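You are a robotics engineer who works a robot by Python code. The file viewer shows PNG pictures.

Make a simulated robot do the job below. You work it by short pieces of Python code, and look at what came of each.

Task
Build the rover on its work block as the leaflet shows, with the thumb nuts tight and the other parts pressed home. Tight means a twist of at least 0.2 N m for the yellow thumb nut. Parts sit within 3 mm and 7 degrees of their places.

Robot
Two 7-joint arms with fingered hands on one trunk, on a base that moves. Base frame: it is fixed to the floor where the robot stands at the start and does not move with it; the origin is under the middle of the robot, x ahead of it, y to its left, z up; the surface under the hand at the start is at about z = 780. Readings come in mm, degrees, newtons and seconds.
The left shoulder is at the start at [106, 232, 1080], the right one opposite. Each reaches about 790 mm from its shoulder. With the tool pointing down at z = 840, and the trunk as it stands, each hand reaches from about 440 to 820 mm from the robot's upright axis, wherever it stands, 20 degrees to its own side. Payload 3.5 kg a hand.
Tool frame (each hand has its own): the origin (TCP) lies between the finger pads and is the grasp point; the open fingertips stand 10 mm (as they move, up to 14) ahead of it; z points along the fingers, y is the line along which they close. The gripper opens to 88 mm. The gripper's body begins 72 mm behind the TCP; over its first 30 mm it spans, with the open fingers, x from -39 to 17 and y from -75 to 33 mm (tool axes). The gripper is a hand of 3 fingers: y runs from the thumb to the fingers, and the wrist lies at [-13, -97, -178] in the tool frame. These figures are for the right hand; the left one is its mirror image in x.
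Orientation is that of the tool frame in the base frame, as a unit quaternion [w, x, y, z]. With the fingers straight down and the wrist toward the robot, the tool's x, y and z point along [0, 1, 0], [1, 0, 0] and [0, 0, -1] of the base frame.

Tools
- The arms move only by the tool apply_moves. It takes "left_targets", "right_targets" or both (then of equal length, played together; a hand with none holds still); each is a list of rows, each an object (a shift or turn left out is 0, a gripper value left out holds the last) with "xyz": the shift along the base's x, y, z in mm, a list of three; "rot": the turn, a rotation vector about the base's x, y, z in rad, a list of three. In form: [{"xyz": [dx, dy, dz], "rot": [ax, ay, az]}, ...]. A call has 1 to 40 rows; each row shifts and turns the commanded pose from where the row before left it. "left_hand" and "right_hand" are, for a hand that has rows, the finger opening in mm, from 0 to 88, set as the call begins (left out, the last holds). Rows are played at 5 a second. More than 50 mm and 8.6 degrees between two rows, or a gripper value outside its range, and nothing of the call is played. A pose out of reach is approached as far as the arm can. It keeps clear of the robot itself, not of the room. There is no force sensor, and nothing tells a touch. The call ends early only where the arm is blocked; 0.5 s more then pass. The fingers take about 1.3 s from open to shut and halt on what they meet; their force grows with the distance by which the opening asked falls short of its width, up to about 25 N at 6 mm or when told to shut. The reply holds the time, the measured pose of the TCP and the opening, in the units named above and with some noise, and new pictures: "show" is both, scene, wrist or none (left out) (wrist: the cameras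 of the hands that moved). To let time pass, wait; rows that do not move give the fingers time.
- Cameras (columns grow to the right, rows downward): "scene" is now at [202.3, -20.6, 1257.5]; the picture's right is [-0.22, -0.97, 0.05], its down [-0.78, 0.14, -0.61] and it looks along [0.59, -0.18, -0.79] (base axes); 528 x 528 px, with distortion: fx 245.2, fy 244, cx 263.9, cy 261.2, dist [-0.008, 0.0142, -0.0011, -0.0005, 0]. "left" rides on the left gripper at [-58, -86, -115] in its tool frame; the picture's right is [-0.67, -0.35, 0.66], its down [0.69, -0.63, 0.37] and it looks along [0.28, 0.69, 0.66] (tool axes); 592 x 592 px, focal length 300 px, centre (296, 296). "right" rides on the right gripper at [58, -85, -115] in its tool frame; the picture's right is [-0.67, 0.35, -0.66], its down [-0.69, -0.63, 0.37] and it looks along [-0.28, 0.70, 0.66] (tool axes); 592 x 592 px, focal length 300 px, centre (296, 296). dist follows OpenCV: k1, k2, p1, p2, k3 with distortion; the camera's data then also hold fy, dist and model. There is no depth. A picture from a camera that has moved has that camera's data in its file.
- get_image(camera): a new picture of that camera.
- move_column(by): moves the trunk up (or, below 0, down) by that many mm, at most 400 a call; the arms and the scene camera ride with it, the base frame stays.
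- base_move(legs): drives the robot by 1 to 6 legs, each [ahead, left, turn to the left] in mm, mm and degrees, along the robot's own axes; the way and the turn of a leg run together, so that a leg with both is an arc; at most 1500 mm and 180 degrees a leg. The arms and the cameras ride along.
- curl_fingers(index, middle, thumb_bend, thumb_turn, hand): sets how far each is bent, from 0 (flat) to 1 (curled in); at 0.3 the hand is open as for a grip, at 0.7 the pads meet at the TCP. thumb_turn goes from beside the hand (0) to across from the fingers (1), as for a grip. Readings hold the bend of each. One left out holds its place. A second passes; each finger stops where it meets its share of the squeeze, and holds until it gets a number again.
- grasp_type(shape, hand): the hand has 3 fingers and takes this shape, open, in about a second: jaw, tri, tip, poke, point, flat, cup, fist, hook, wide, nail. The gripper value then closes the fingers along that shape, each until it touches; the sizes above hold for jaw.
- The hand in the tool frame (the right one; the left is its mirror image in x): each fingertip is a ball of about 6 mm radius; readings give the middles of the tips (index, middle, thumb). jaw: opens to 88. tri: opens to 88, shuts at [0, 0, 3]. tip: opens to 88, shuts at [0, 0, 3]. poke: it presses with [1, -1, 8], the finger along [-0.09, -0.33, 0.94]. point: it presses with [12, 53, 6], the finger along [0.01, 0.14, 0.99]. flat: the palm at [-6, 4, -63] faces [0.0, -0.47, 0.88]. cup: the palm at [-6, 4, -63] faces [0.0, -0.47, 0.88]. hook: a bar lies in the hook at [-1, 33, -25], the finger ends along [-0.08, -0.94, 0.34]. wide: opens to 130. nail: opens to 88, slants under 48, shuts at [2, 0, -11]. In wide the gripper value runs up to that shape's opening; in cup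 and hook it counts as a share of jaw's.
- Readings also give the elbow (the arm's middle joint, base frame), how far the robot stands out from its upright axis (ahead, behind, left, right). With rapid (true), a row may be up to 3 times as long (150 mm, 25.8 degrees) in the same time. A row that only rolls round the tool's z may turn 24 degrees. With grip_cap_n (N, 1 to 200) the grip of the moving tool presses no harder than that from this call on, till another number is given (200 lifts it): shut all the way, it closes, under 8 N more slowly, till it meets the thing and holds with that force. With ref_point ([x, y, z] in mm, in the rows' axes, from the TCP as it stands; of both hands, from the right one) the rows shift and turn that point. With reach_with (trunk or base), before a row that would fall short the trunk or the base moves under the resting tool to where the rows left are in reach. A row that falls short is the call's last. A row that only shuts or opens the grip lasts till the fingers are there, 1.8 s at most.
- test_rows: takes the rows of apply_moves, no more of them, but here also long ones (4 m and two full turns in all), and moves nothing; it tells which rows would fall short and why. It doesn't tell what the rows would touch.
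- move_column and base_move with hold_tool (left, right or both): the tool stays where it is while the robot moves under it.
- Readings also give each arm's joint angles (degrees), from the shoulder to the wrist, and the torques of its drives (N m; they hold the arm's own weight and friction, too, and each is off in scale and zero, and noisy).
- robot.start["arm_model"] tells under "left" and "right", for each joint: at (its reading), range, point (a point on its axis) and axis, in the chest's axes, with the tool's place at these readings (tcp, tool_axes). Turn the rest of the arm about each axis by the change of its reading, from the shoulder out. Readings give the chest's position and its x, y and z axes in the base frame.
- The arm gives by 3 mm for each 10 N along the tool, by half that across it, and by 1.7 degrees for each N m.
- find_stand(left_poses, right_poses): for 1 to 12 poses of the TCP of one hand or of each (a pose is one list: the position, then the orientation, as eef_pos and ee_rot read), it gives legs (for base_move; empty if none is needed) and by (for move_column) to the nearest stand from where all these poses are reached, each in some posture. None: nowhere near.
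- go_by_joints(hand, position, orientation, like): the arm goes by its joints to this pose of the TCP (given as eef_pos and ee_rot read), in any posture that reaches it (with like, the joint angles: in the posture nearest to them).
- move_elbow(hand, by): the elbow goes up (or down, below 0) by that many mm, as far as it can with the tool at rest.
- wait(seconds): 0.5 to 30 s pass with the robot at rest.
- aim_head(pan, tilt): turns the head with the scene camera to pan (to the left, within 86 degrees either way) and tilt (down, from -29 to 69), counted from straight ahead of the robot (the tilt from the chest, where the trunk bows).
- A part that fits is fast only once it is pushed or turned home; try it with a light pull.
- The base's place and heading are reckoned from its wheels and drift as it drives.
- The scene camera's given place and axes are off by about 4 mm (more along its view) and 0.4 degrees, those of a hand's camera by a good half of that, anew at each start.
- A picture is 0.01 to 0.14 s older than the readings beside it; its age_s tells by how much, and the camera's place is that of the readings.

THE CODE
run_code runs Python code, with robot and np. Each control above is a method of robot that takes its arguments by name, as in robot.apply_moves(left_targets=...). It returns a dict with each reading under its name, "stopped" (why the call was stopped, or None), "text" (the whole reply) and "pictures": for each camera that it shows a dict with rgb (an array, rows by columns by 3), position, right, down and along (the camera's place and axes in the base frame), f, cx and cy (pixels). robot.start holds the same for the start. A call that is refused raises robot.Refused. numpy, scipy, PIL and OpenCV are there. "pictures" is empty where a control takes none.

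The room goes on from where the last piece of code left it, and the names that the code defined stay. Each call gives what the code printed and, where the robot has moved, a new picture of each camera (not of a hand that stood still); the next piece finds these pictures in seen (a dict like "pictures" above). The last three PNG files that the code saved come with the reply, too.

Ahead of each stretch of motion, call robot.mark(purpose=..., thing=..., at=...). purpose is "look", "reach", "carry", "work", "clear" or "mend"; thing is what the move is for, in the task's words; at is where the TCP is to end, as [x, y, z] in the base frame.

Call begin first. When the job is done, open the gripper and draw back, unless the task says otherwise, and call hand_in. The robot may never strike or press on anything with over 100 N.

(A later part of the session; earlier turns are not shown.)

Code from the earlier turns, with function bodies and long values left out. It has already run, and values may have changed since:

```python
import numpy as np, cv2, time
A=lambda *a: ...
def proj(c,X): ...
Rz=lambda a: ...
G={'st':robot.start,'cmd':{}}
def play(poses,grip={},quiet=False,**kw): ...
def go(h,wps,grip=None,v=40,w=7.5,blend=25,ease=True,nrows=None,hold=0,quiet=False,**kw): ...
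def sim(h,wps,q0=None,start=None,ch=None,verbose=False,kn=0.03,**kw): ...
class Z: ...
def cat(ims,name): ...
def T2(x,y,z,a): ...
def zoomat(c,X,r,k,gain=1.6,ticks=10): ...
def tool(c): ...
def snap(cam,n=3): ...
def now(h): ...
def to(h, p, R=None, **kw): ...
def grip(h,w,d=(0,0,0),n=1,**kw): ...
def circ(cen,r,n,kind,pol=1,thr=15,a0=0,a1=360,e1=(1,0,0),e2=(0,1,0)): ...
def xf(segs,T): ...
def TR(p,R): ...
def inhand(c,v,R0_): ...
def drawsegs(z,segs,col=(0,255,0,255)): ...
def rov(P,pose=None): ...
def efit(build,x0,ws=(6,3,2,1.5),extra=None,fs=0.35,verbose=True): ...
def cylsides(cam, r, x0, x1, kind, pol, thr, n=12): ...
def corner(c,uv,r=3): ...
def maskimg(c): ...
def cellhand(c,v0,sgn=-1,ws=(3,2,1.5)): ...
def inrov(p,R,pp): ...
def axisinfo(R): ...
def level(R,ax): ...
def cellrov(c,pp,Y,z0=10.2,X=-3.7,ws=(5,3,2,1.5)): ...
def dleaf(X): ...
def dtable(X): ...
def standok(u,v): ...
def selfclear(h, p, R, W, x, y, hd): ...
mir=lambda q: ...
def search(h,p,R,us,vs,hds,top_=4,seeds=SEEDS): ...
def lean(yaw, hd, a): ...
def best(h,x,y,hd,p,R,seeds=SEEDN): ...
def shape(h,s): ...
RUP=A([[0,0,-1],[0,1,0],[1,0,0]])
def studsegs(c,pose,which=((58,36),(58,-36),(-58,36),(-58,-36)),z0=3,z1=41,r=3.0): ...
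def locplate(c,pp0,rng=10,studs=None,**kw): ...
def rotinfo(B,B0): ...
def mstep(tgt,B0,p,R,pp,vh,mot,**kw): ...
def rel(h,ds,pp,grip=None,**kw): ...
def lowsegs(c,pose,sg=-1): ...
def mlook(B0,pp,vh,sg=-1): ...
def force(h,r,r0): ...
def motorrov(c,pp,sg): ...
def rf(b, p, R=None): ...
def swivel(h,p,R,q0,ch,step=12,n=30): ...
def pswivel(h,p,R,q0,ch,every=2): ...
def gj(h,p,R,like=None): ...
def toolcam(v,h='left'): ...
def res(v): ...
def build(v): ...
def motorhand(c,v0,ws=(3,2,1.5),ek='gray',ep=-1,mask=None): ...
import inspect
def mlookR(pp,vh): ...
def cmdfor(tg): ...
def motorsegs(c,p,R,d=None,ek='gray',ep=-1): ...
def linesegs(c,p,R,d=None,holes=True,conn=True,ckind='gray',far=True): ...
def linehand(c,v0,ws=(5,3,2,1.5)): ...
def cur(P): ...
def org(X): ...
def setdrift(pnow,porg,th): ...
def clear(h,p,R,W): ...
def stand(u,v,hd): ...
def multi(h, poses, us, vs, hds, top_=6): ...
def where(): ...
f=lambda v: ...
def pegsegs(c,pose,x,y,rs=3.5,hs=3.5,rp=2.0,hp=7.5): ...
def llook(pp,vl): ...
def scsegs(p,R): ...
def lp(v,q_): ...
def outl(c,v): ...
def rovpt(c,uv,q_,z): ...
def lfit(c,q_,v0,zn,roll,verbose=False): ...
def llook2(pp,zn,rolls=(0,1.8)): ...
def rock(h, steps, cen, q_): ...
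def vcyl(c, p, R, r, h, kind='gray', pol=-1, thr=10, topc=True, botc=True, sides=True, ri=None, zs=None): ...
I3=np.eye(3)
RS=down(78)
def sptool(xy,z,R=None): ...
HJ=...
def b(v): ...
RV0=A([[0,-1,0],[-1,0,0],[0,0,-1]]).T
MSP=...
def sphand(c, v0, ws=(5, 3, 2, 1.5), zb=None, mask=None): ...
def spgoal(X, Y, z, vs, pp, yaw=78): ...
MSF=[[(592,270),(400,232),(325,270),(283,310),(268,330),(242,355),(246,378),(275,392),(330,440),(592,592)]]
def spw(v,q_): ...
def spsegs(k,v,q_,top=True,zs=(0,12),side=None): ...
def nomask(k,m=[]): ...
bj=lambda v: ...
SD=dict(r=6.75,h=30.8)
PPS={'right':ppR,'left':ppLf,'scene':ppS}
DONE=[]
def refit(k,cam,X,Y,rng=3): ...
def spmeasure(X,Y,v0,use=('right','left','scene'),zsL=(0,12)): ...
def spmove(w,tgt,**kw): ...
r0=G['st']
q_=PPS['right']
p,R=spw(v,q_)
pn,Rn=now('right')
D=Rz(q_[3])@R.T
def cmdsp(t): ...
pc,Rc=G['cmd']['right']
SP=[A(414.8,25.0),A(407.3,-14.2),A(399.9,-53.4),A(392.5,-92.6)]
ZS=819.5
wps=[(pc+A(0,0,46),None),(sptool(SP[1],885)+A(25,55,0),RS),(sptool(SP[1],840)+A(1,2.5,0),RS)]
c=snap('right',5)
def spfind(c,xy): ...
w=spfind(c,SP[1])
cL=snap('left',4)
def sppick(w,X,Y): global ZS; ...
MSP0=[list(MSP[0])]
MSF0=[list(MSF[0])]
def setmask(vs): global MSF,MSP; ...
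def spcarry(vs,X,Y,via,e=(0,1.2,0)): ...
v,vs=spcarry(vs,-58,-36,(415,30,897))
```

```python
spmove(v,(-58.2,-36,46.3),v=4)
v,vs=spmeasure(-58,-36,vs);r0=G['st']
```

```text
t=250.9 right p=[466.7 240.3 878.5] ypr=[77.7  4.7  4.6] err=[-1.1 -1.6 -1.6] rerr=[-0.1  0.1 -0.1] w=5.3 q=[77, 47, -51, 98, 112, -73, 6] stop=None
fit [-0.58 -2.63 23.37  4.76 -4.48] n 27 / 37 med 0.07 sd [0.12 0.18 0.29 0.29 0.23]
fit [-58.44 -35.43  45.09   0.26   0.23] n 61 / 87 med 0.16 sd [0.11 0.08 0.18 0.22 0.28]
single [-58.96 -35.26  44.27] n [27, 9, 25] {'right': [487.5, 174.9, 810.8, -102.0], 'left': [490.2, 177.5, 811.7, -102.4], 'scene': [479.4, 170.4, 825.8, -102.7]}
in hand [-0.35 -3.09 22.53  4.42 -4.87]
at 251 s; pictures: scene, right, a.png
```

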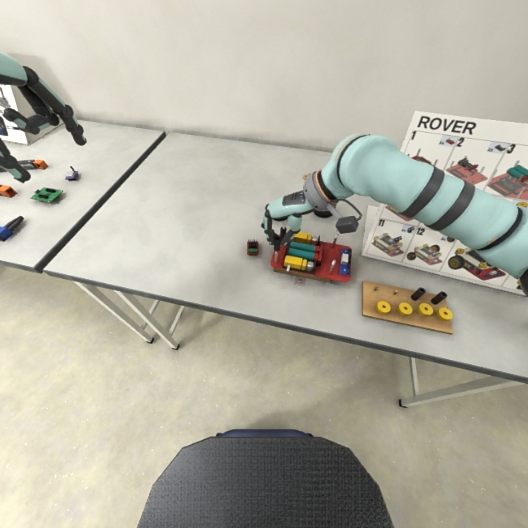

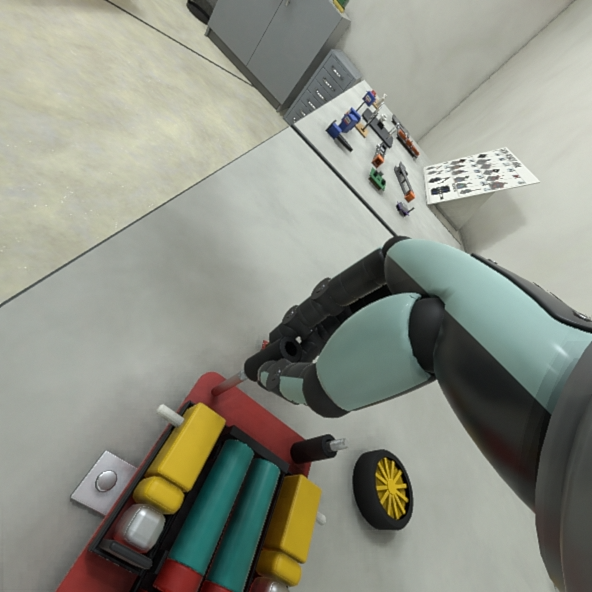

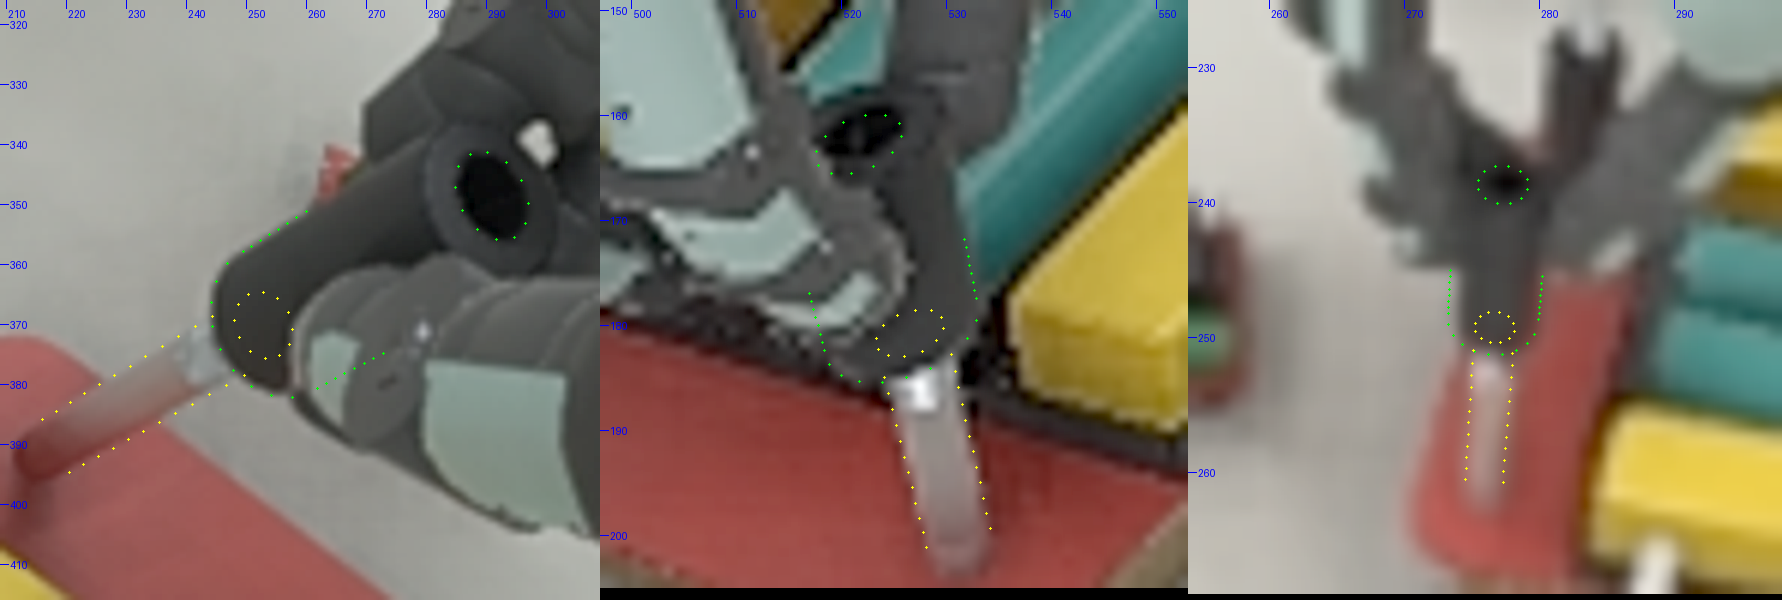

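```python
def spdown(v,X,Y,zrel=10):
    q_=PPS['right'];r0=G['st'];d=0.7*A(X-v[0],Y-v[1])
    rel('right',[(d[0],d[1],-1),(d[0],d[1],-3.5),(d[0],d[1],-(v[2]-39.5))],q_)
    F=force('right',G['st'],r0);print(F)
    c=snap('right',4);vs_,bb,(p,R)=sphand(c,vs,ws=(4,2,1.5));print('tilt change',(vs_-vs).round(1))
    if F[2]<-2.2 or np.abs(vs_-vs)[3:].max()>3.5: print('caught');return False
    rel('right',[(0,0,-k) for k in np.linspace(0,39.5-zrel,5)[1:]*A(0.7,1,1.1,1)],q_)
    F=force('right',G['st'],r0);print(F)
    return F[2]>-4
ok=spdown(v,-58,-36)
def spleave(nxt,X,Y):
    robot.mark(purpose='clear',thing='spacer',at=[float(x) for x in rov((X,Y,78),PPS['right'])])
    grip('right',25,n=2);DONE.append((X,Y))
    pc,Rc=G['cmd']['right']
    if nxt is None: return
    robot.mark(purpose='reach',thing='spacer',at=[float(nxt[0]),float(nxt[1]),813])
    wps=[(A(pc[0],pc[1],890),None),(sptool(nxt,882)+A(18,55,0),RS),(sptool(nxt,840)+A(0,3,0),RS)]
    sim('right',wps);go('right',wps,v=36,blend=14)
    c=snap('right',5);c['mask']=HJ
    cL=snap('left',4);Z(cL,(440,70,592,230),5,1.2,50).save('b.png')
    return spfind(c,nxt)
ZS=820.3
if ok: w=spleave(A(398.8,-51.2),-58,-36)
```

```text
t=251.8 right p=[466.6 241.6 874.3] ypr=[77.8  4.6  4.6] err=[-0.8 -0.1 -0.3] rerr=[-0.1  0.  -0. ] w=4.7 q=[76, 46, -51, 98, 111, -72, 5] stop=None
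[-0.3 -0.4  0.4]
fit [-0.56 -3.11 22.69  4.04 -4.42] n 28 / 37 med 0.08 sd [0.12 0.18 0.29 0.28 0.22]
tilt change [-0.2 -0.   0.2 -0.4  0.5]
t=252.9 right p=[467.5 239.2 844.8] ypr=[77.7  4.8  4.5] err=[ 0.1 -2.5 -0.3] rerr=[ 0.  -0.1 -0.1] w=4.7 q=[73, 45, -52, 97, 108, -70, 3] stop=None
[-0.4 -0.6  0.5]
t=254.5 right p=[467.5 239.2 845.1] ypr=[77.7  4.8  4.4] err=[ 0.2 -2.5  0. ] rerr=[ 0.  -0.1 -0.1] w=26.4 q=[73, 45, -52, 97, 108, -70, 3] stop=None
tips [[5.2, 18.8, 4.4], [-9.1, 17.9, 2.8], [0.4, -19.4, 1.6]]
sim right rows 11 ok True clear leaf/wall/table [102. 467. 105.] jointmargin 30 q [ 33.  87. -25. 111. 134. -70. -34.] elbow [ 136. -279. 1047.]
t=257.5 right p=[399.2 -50.7 840.3] ypr=[78.  0. -0.] err=[ 2.1 -2.   0.3] rerr=[ 0. -0. -0.] w=26.5 q=[36, 90, -29, 111, 137, -68, -37] stop=None
fit [400.4  -52.28 820.79] n 34 / 39 med 0.07 sd [0.2  0.19 0.38]
at 258 s; pictures: scene, right, b.png, a.png
```

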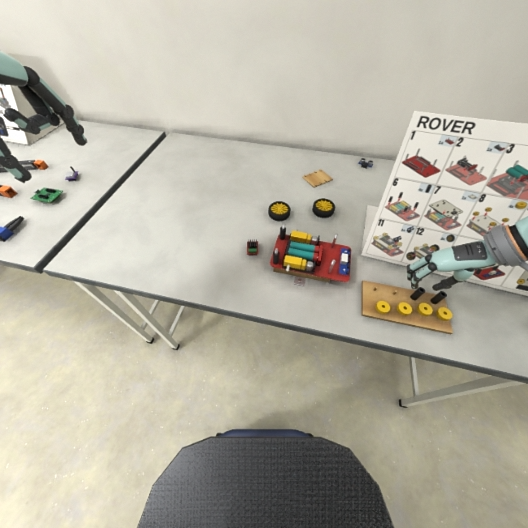

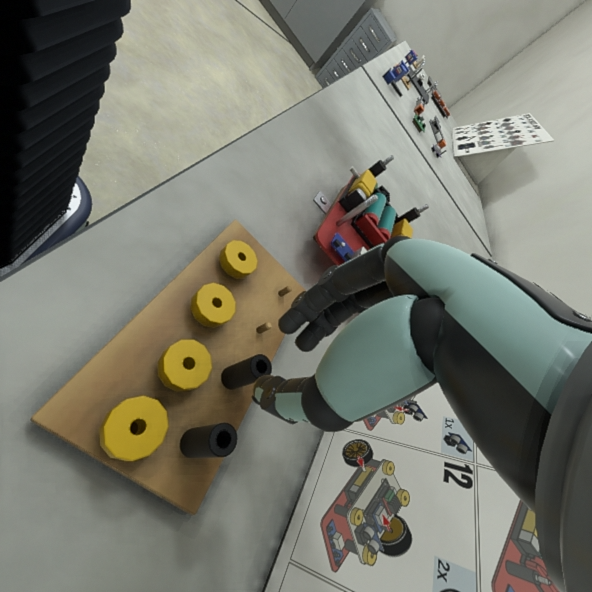

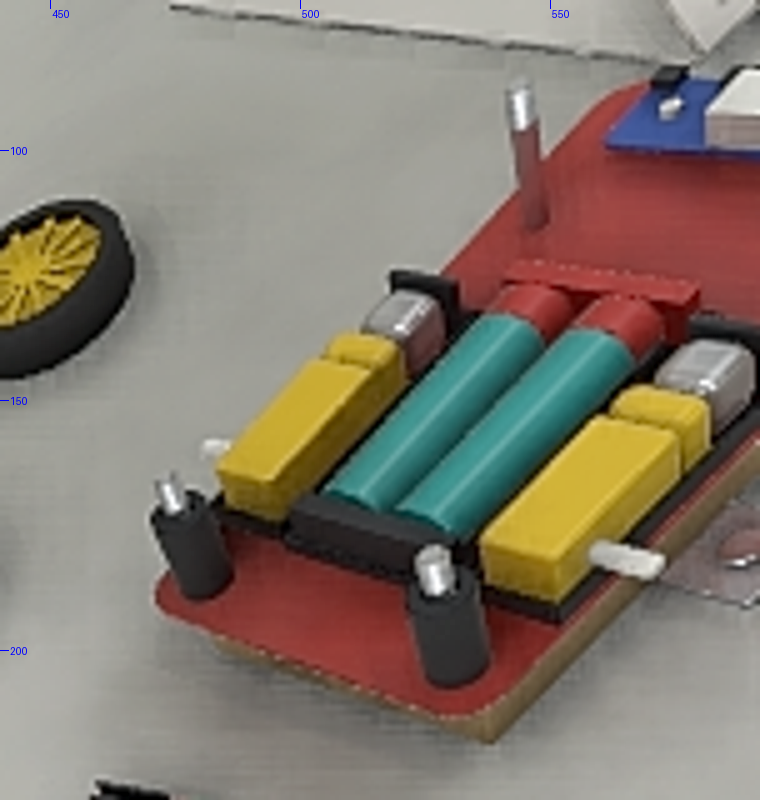

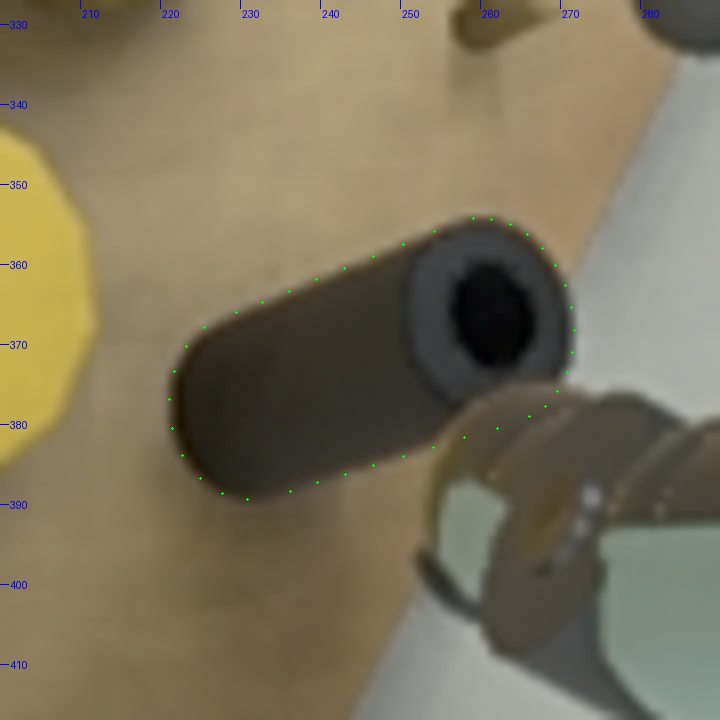

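```python
CNUT=snap('right',6)
MSP=MSP0
vs=sppick(w,58,36)
PPS['right']=A(488.6,172.5,811.7,-102.05)
v,vs=spcarry(vs,58,36,(425,-5,896),e=(0,2,0))
```

```text
t=258.6 right p=[398.  -53.9 814.1] ypr=[77.9 -0.   0.1] err=[ 0.7 -3.3  1.1] rerr=[ 0.   0.1 -0.1] w=26.5 q=[34, 88, -30, 110, 133, -66, -39] stop=None
t=259.9 right p=[398.1 -54.1 813.6] ypr=[77.9 -0.1  0.1] err=[ 0.8 -3.6  0.6] rerr=[-0.   0.1 -0.1] w=6.5 q=[34, 88, -30, 110, 133, -66, -39] stop=None
tips [[4.8, 6.7, 2.4], [-9.1, 7.8, 2.8], [-1.2, -11.3, 1.9]]
t=261.2 right p=[397.5 -51.8 855.7] ypr=[77.9 -0.   0. ] err=[ 0.2 -1.3  0.7] rerr=[-0.   0.  -0.1] w=6.4 q=[37, 92, -28, 111, 138, -69, -36] stop=None
[[6.8, 8.1, 2.9], [-9.6, 8.0, 3.4], [-1.1, -10.2, 1.7]]
fit [-2.49  0.27 23.38  2.87 -0.04] n 24 / 37 med 0.06 sd [0.13 0.18 0.29 0.35 0.25]
sim right rows 7 ok True clear leaf/wall/table [ 89. 412. 131.] jointmargin 27 q [ 69.  58. -41.  93. 122. -82. -11.] elbow [ 282. -176. 1002.]
t=263.4 right p=[509.2 106.9 884.4] ypr=[77.9  2.9  0.2] err=[ 0.2 -2.5 -0.1] rerr=[ 0.1  0.2 -0.1] w=5.7 q=[70, 60, -43, 93, 123, -80, -12] stop=None
fit [-4.08 -0.45 23.42  3.65 -2.36] n 28 / 37 med 0.1 sd [0.13 0.19 0.29 0.32 0.26]
fit [59.11 36.89 50.26  2.59  0.32] n 78 / 87 med 0.12 sd [0.07 0.06 0.11 0.24 0.31]
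single [58.06 37.59 48.49] n [28, 25, 25] {'right': [488.5, 171.3, 812.5, -101.9], 'left': [490.2, 178.1, 811.7, -102.3], 'scene': [479.2, 170.2, 825.8, -102.7]}
in hand [-3.38 -1.41 21.6   2.59 -2.8 ]
at 263 s; pictures: scene, right, a.png
```

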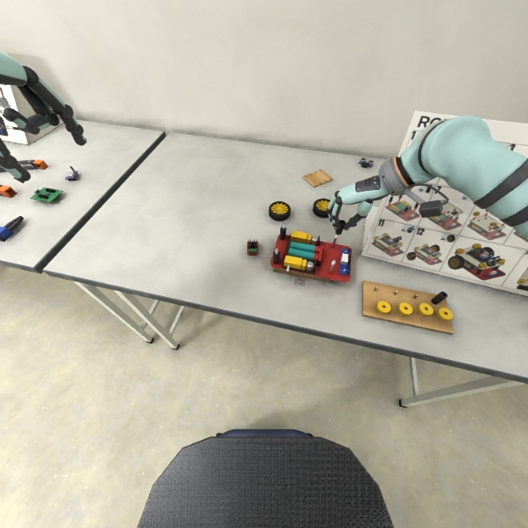

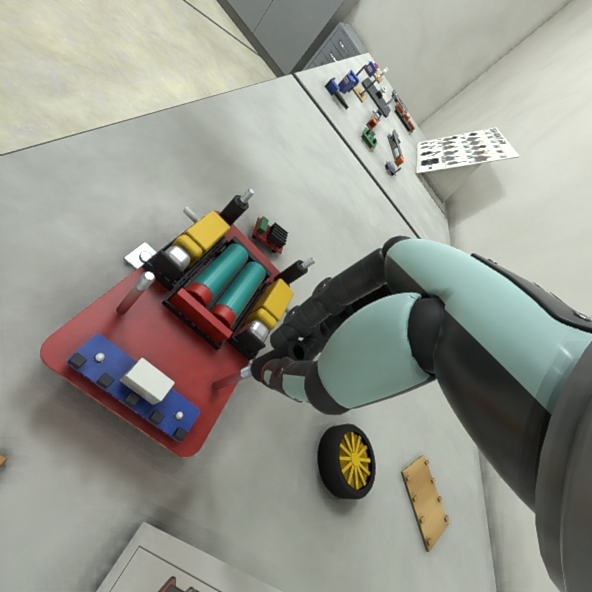

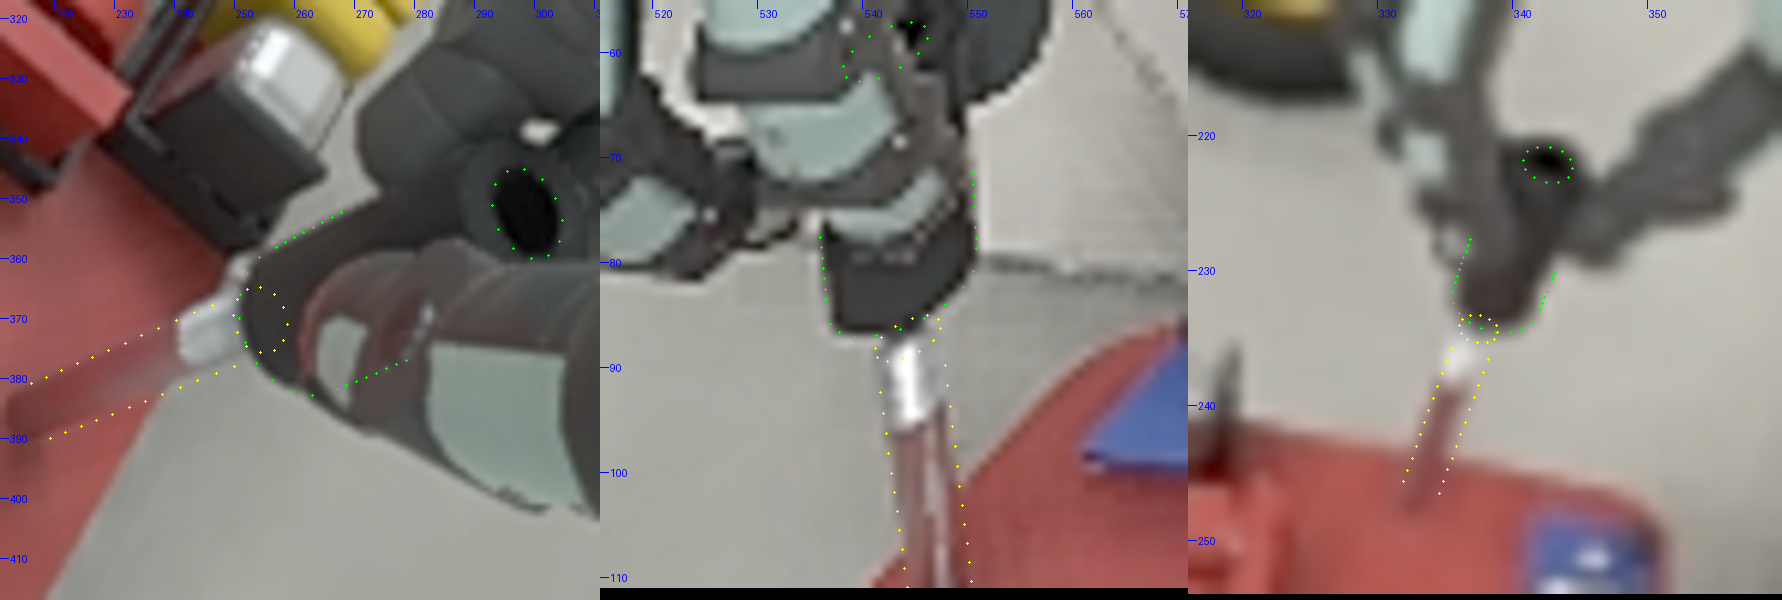

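```python
setmask(vs)
spmove(v,(57.6,36.2,46.3),v=4)
v,vs=spmeasure(58,36,vs)
```

```text
t=264.4 right p=[509.4 108.9 880.2] ypr=[77.8  2.8  2.8] err=[-0.2 -2.  -0.5] rerr=[ 0.2  0.1 -0. ] w=5.7 q=[71, 59, -44, 91, 126, -81, -12] stop=None
fit [-3.81 -1.58 21.68  3.06 -3.29] n 23 / 37 med 0.26 sd [0.17 0.21 0.29 0.36 0.34]
fit [57.51 35.52 46.6   0.35  0.06] n 74 / 87 med 0.11 sd [0.1  0.1  0.12 0.27 0.34]
single [57.38 35.81 46.18] n [24, 25, 25] {'right': [488.6, 171.2, 812.2, -101.7], 'left': [490.2, 178.1, 811.7, -102.3], 'scene': [479.3, 170.1, 825.8, -102.7]}
in hand [-3.5  -1.7  21.27  2.69 -3.15]
at 264 s; pictures: scene, right, a.png
```

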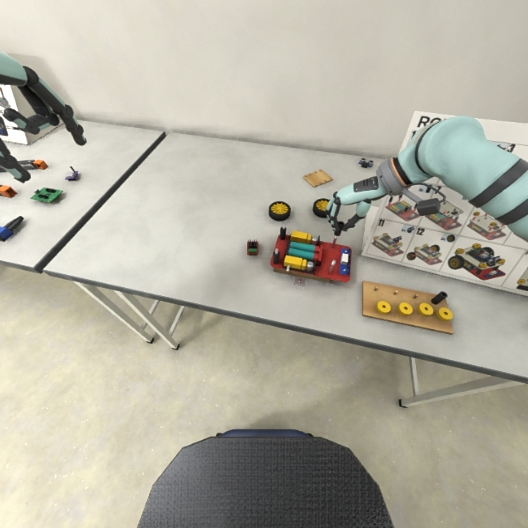

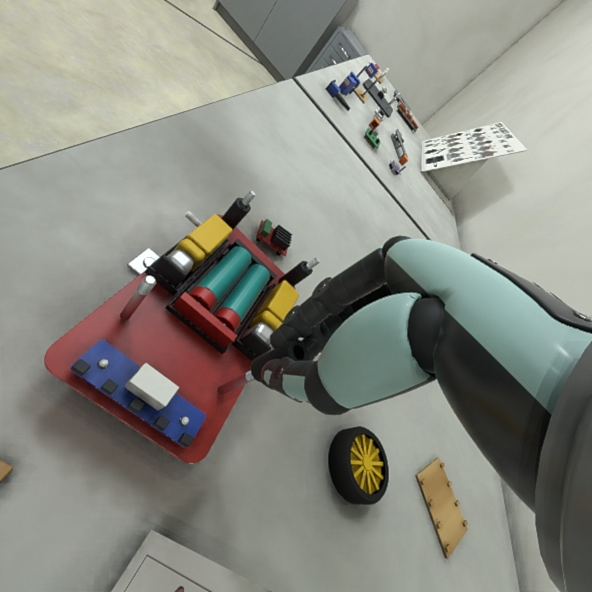

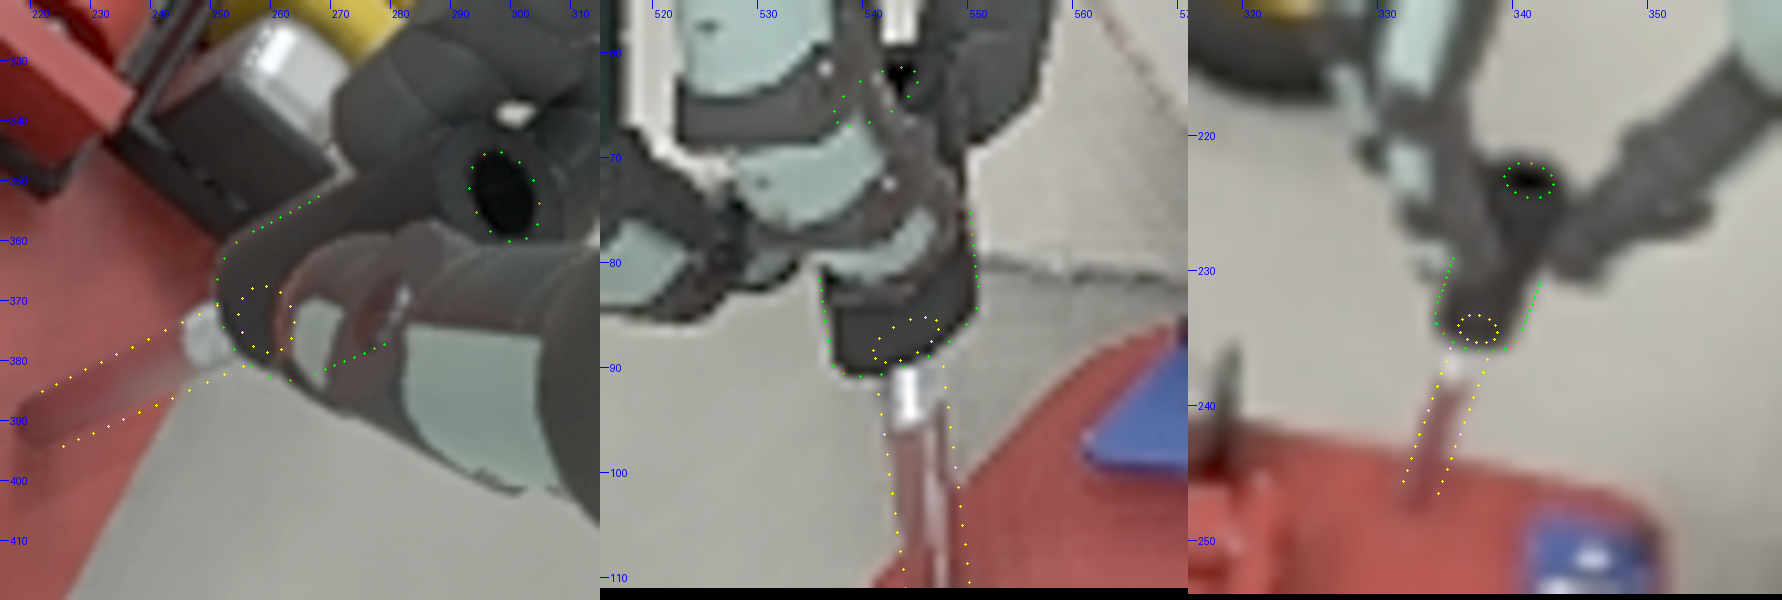

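```python
ok=spdown(v,57.6,36.2,7)
if ok: w=spleave(A(392.7,-91.8),58,36)
```

```text
t=265.5 right p=[509.9 106.8 874.3] ypr=[77.8  2.7  2.8] err=[-0.2 -3.9  0.7] rerr=[ 0.2  0.1 -0.1] w=5.7 q=[70, 58, -44, 91, 125, -81, -13] stop=None
[-0.4 -0.8  0.5]
fit [-3.52 -1.69 21.34  2.88 -3.02] n 23 / 37 med 0.24 sd [0.17 0.2  0.29 0.34 0.33]
tilt change [-0.   0.   0.1  0.2  0.1]
t=266.6 right p=[511.  108.8 842.4] ypr=[77.8  2.8  2.7] err=[ 0.9 -1.9  1.3] rerr=[ 0.2  0.  -0. ] w=5.7 q=[67, 56, -44, 90, 122, -78, -16] stop=None
[-0.1 -0.2 -0.2]
t=268.2 right p=[511.  108.7 842.6] ypr=[77.8  2.8  2.7] err=[ 1.  -2.1  1.5] rerr=[ 0.2  0.  -0. ] w=24.6 q=[67, 56, -44, 90, 122, -78, -16] stop=None
tips [[5.3, 18.0, 3.8], [-9.7, 18.7, 3.3], [0.1, -19.2, 2.4]]
sim right rows 9 ok True clear leaf/wall/table [ 73. 403. 105.] jointmargin 24 q [ 24.  90. -16. 107. 140. -74. -41.] elbow [ 115. -285. 1052.]
t=271.2 right p=[391.1 -89.9 840.2] ypr=[77.8 -0.   0.2] err=[ 0.  -0.6  0.2] rerr=[ 0.   0.2 -0.2] w=24.6 q=[30, 95, -26, 108, 144, -68, -46] stop=None
fit [391.46 -93.4  820.77] n 32 / 39 med 0.06 sd [0.2  0.18 0.38]
at 271 s; pictures: scene, right, b.png, a.png
```

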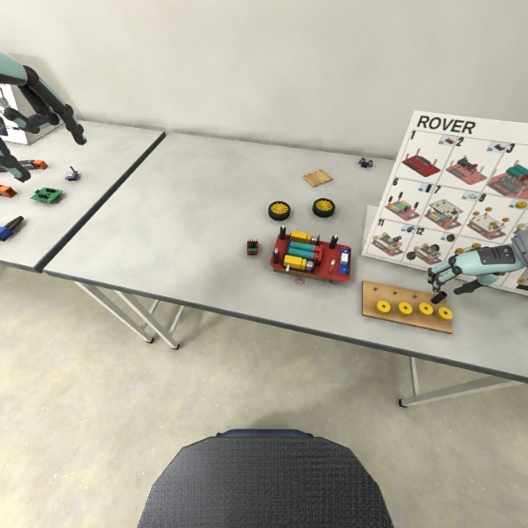

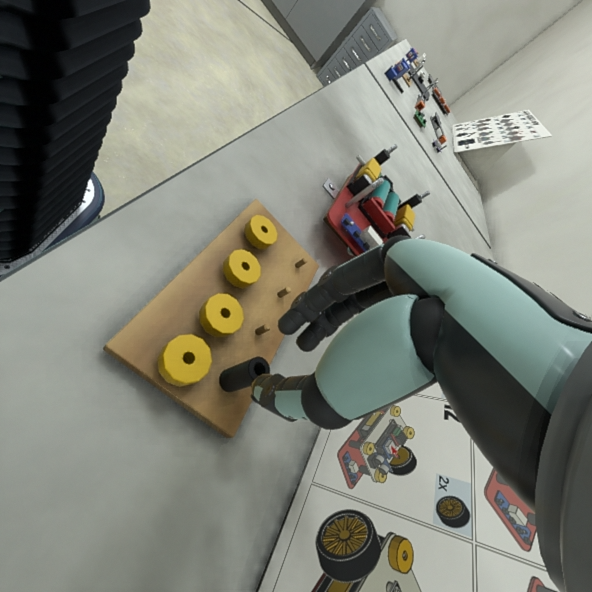

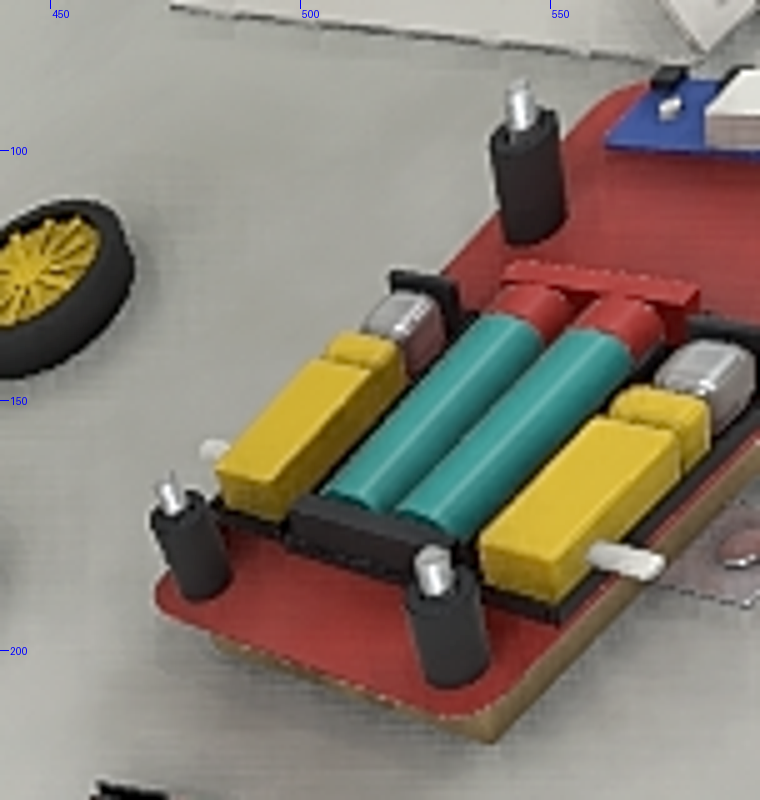

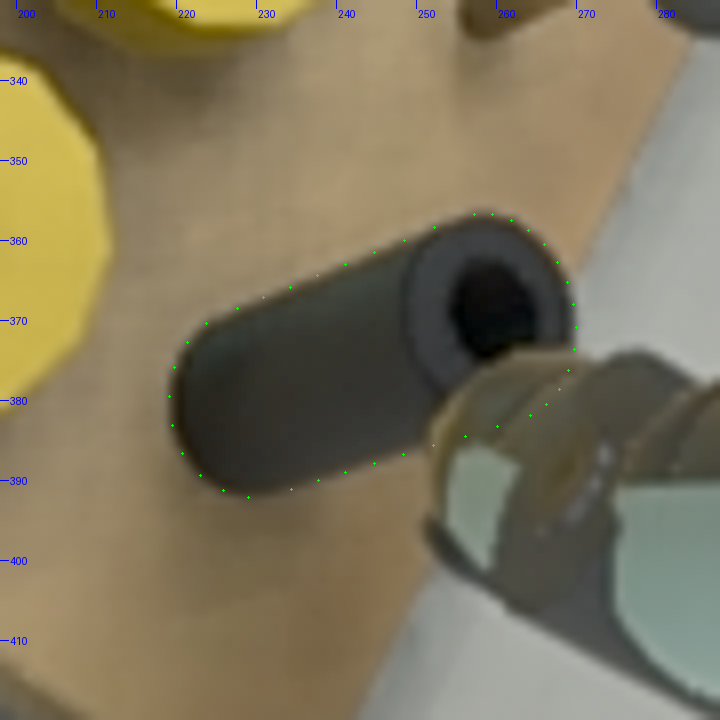

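```python
CNUT2=snap('right',6)
src=inspect.getsource(spmeasure).replace("k=ks[n];q_=PPS[n];z=","if n not in use: continue\n        k=ks[n];q_=PPS[n];z=").replace("use=('right','left','scene')","use=None").replace("    ks={'right'","    use=use or G.get('use',('right','left','scene'))\n    ks={'right'")
exec(src);G['use']=('right','scene')
MSP=MSP0
vs=sppick(w,58,-36)
vs[2]-=1.0
PPS['right']=A(487.8,171.8,812,-101.95)
v,vs=spcarry(vs,58,-36,(402,-40,894),e=(0,2.5,0))
```

```text
t=272.3 right p=[389.8 -94.7 812.3] ypr=[78.3  0.1 -0.2] err=[-0.5 -1.7 -0.8] rerr=[0.1 0.1 0.1] w=24.6 q=[28, 92, -27, 106, 142, -66, -50] stop=None
t=273.6 right p=[389.8 -94.8 812.5] ypr=[78.4 -0.  -0.2] err=[-0.6 -1.7 -0.6] rerr=[-0.   0.   0.1] w=7.2 q=[28, 92, -27, 106, 142, -66, -50] stop=None
tips [[5.1, 8.0, 2.9], [-8.7, 8.2, 3.0], [-0.7, -12.7, 3.6]]
t=275.0 right p=[391.4 -94.2 854.6] ypr=[78.4  0.1 -0.2] err=[ 1.  -1.2 -0.5] rerr=[ 0.1 -0.   0.2] w=5.1 q=[29, 97, -24, 107, 147, -70, -47] stop=None
[[5.4, 7.3, 4.0], [-8.7, 8.2, 3.0], [-0.2, -11.5, 3.0]]
fit [-2.79 -0.32 23.36  2.02 -1.38] n 22 / 37 med 0.04 sd [0.13 0.19 0.3  0.38 0.27]
sim right rows 8 ok True clear leaf/wall/table [111. 480. 130.] jointmargin 20 q [ 65.  64. -42. 110. 118. -77.  -0.] elbow [ 259. -202. 1007.]
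t=278.0 right p=[437.9 122.5 884. ] ypr=[78.   2.   1.4] err=[-0.4 -2.5  0. ] rerr=[-0.   0.   0.1] w=5.4 q=[66, 66, -43, 111, 119, -75, -1] stop=None
fit [-3.21 -1.64 22.43  2.56 -2.44] n 22 / 37 med 0.17 sd [0.14 0.23 0.29 0.39 0.27]
fit [ 59.82 -35.2   49.99   0.52  -2.09] n 49 / 62 med 0.21 sd [0.14 0.13 0.27 0.34 0.44]
single [ 58.54 -34.62  49.41] n [24, 25] {'right': [486.5, 171.0, 812.0, -102.2], 'left': [489.3, 179.3, 811.7, -102.4], 'scene': [479.5, 170.1, 825.8, -102.7]}
in hand [-2.6  -2.89 21.81  4.07 -1.89]
at 278 s; pictures: scene, right, a.png
```

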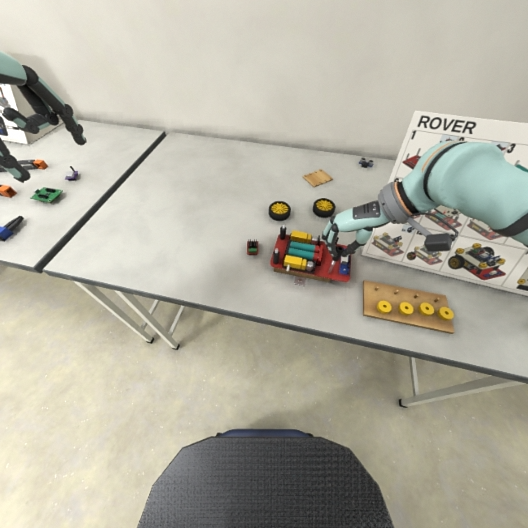

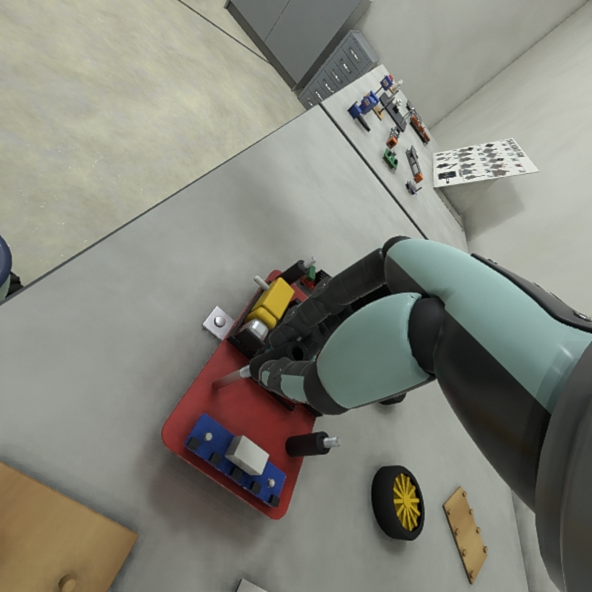

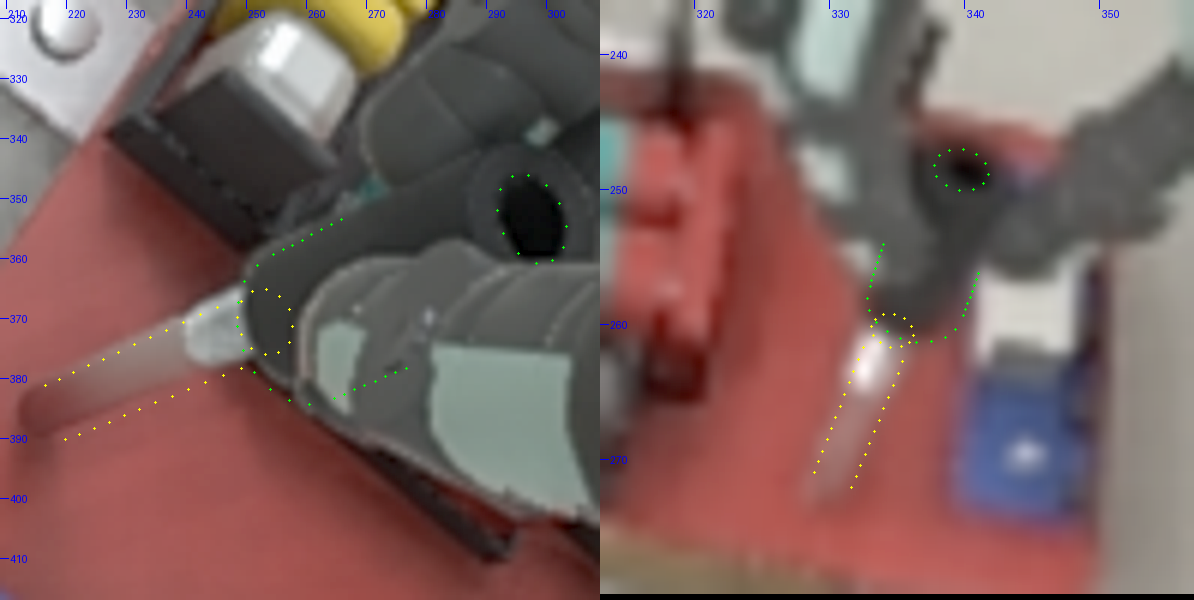

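```python
def studlat(k,q_,X,Y,kind='red',pol=-1,z0=20,z1=38,thr=8):
    cam=Rz(-q_[3])@(k['position']-q_[:3])-A(X,Y,0);t=A(-cam[1],cam[0],0);t/=np.linalg.norm(t)
    def b(w):
        o=A(X,Y,0)+t*w[0];return [(nomask(k),xf(xf(cylsides(RUP.T@cam,w[1],z0,z1,kind,pol,thr,12),TR(o,RUP)),T2(*q_)))]
    w=efit(b,A(0.,2.9),ws=(3,2,1.5),extra=lambda w:np.r_[(w[1]-2.9)*1.0]);return t*w[0]
def spmeasure2(X,Y,v0,cams=('right','scene')):
    ks=G['ks'];Q={}
    for n in cams:
        d=studlat(ks[n],PPS[n],X,Y);q_=PPS[n].copy();q_[:3]+=Rz(q_[3])@d;Q[n]=q_;print(n,'stud off',d.round(2))
    k2={n:nomask(ks[n],MSP if n=='right' else []) for n in cams}
    def sg(n,v):
        if n=='right': return spsegs(k2[n],v,Q[n],zs=(0,20))
        p,R=spw(v,Q[n]);return vcyl(k2[n],p,R,SD['r'],SD['h'],'red',-1,8,topc=False,zs=(0,10))+xf([circ((0,0,SD['h']),3.4,10,'gray',-1,6)],TR(p,R))
    v=efit(lambda v:[(k2[n],sg(n,v)) for n in cams],v0,ws=(3,2,1.5))
    ims=[]
    for n,r_,kk in (('right',50,8),('scene',22,18)):
        k=ks[n];q_=Q[n];z=zoomat(k,rov((X,Y,50),q_),r_,kk,1.5,10);drawsegs(z,sg(n,v));drawsegs(z,studsegs(k,q_,((X,Y),),z1=40)+xf([circ((X,Y,44),3,12,'gray')],T2(*q_)),'yellow');ims.append(z.im)
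    cat(ims,'a.png');PPS['right']=Q['right'];return v
v=spmeasure2(58,-36,A(59.8,-34.5,50,0.5,-1))
```

```text
fit [-1.06  2.79] n 24 / 24 med 0.05 sd [0.04 0.04]
right stud off [-0.58 -0.89 -0.  ]
fit [-0.59  3.27] n 24 / 24 med 0.03 sd [0.12 0.11]
scene stud off [-0.57  0.12 -0.  ]
fit [ 57.71 -32.89  46.94  -0.02  -1.95] n 49 / 72 med 0.21 sd [0.17 0.13 0.3  0.27 0.41]
at 278 s; pictures: a.png
```

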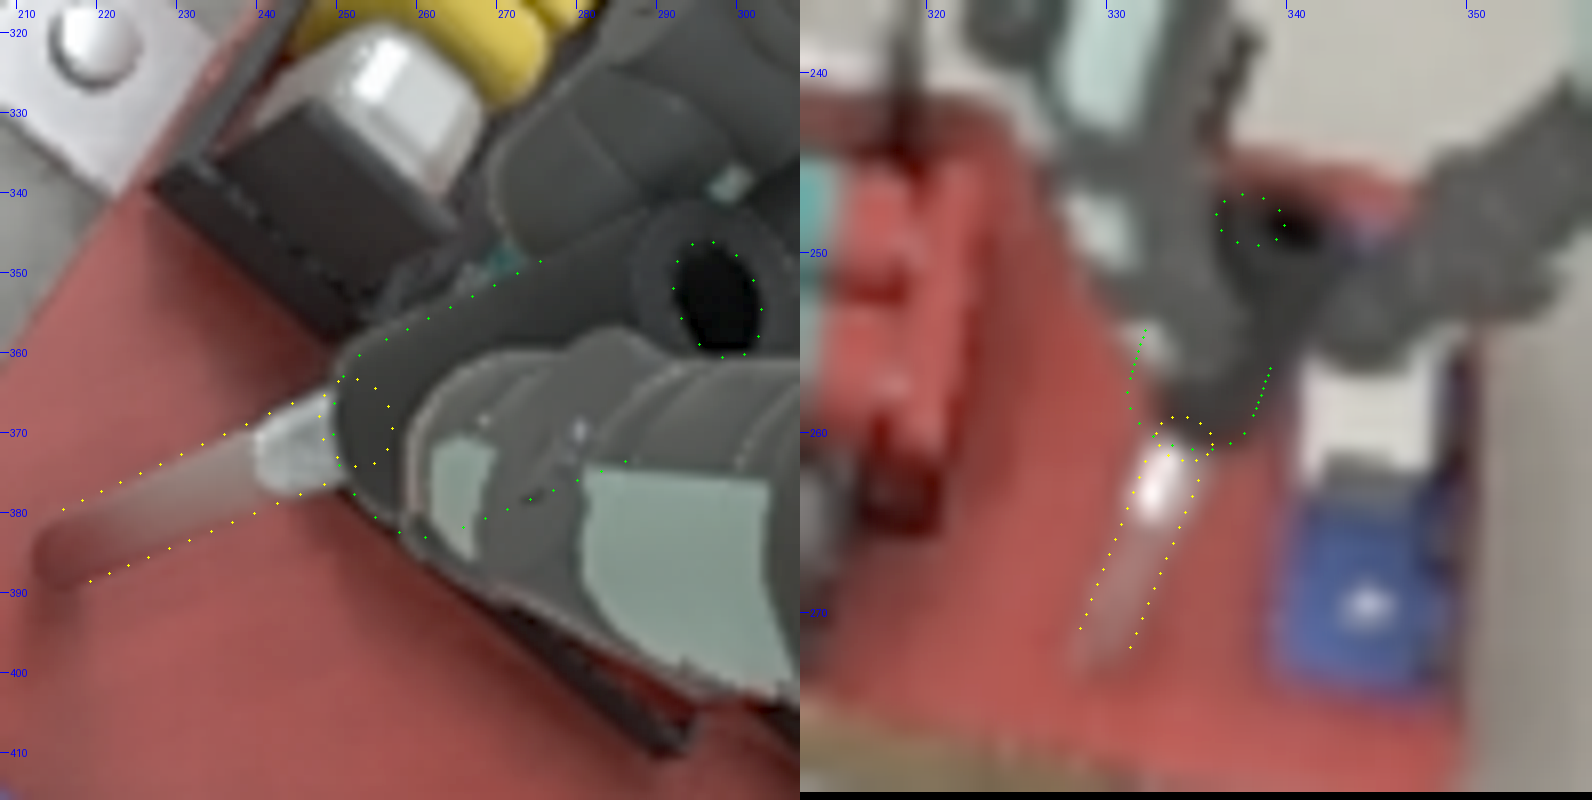

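```python
src=inspect.getsource(spmeasure2).replace("MSP if n=='right' else []","MSP if n=='right' else [[(320,240),(336,240),(336,258),(333,260),(320,260)]]");exec(src)
Q0=PPS['right'].copy()
spmove(A(60.3,-34.8,50,0.3,-1),(58,-36,46.3),v=4)
_=spmeasure(58,-36,vs)
v=spmeasure2(58,-36,A(58,-36,46.3,0,0))
```

```text
t=279.1 right p=[439.3 124.9 881.6] ypr=[78.   3.3  1.6] err=[ 1.7 -2.3  1.3] rerr=[ 0.2 -0.1  0. ] w=5.4 q=[65, 66, -42, 111, 119, -74, -2] stop=None
fit [-3.25 -1.79 21.96  2.14 -2.93] n 24 / 37 med 0.23 sd [0.14 0.23 0.29 0.39 0.28]
fit [ 57.85 -36.38  46.64   1.56   0.95] n 44 / 62 med 0.19 sd [0.16 0.12 0.29 0.3  0.47]
single [ 57.15 -36.08  45.98] n [25, 19] {'right': [489.2, 171.9, 813.5, -102.3], 'left': [489.3, 179.3, 811.7, -102.4], 'scene': [479.4, 170.2, 825.8, -102.7]}
in hand [-2.92 -2.45 21.27  2.31 -3.14]
fit [-1.11  2.88] n 24 / 24 med 0.04 sd [0.04 0.04]
right stud off [-0.6  -0.93 -0.  ]
fit [-0.61  3.37] n 24 / 24 med 0.02 sd [0.12 0.11]
scene stud off [-0.6   0.12 -0.  ]
fit [ 57.29 -34.91  45.21   0.9    0.73] n 46 / 72 med 0.21 sd [0.16 0.11 0.27 0.27 0.41]
at 279 s; pictures: scene, right, a.png
```

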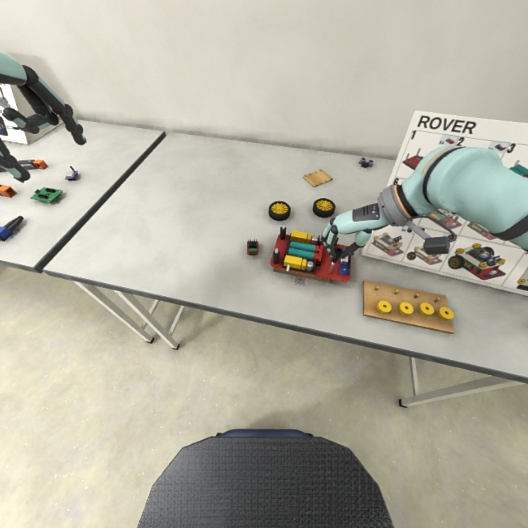

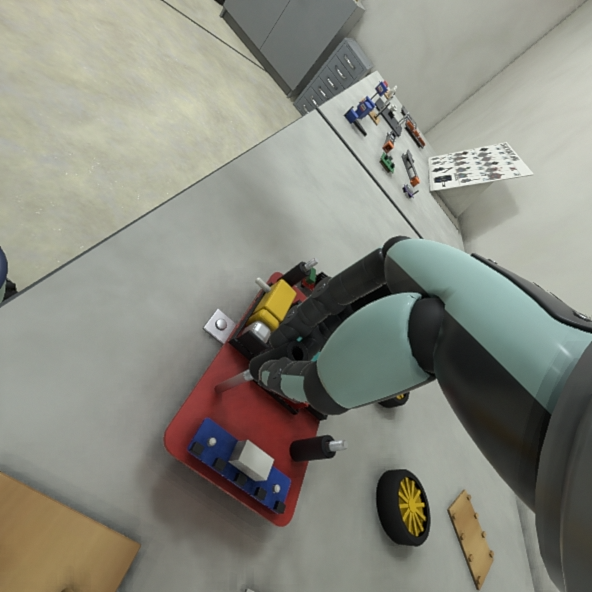

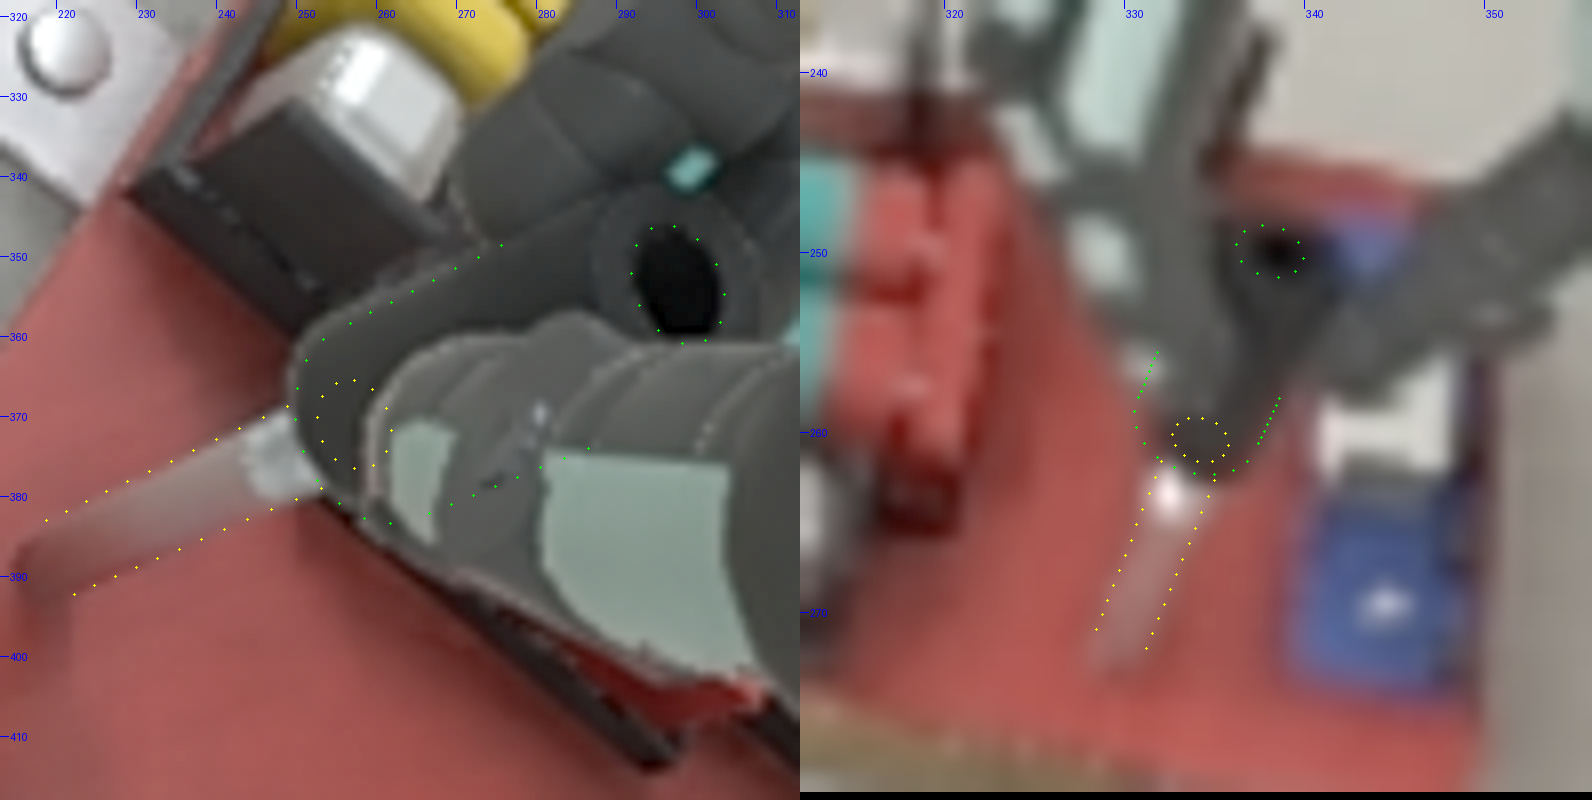

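```python
vs=A(-3.25,-1.8,21.9,2.2,-2.9)
ok=spdown(A(58.3,-35.8,46,0,0),58,-36,7)
if ok: spleave(None,58,-36)
```

```text
t=280.1 right p=[437.7 124.6 873. ] ypr=[78.   3.2  1.7] err=[ 0.2 -2.7 -0.7] rerr=[ 0.2 -0.   0. ] w=5.4 q=[64, 65, -42, 111, 118, -73, -3] stop=None
[-0.2 -0.1  0.3]
fit [-3.85 -2.21 22.01  3.4  -3.11] n 26 / 37 med 0.15 sd [0.14 0.23 0.29 0.37 0.26]
tilt change [-0.6 -0.4  0.1  1.2 -0.2]
t=281.4 right p=[438.6 127.4 841.9] ypr=[78.1  3.2  1.6] err=[1.1 0.  0.7] rerr=[ 0.1 -0.1  0.1] w=5.4 q=[61, 63, -43, 110, 114, -71, -5] stop=None
[-0.4  0.5  0.4]
t=282.9 right p=[438.7 127.5 841.7] ypr=[78.1  3.2  1.6] err=[1.1 0.1 0.4] rerr=[ 0.2 -0.1  0.1] w=21.8 q=[61, 63, -43, 110, 114, -71, -5] stop=None
tips [[5.5, 18.2, 3.7], [-10.2, 18.7, 4.0], [0.4, -19.0, 2.8]]
at 283 s; pictures: scene, right
```

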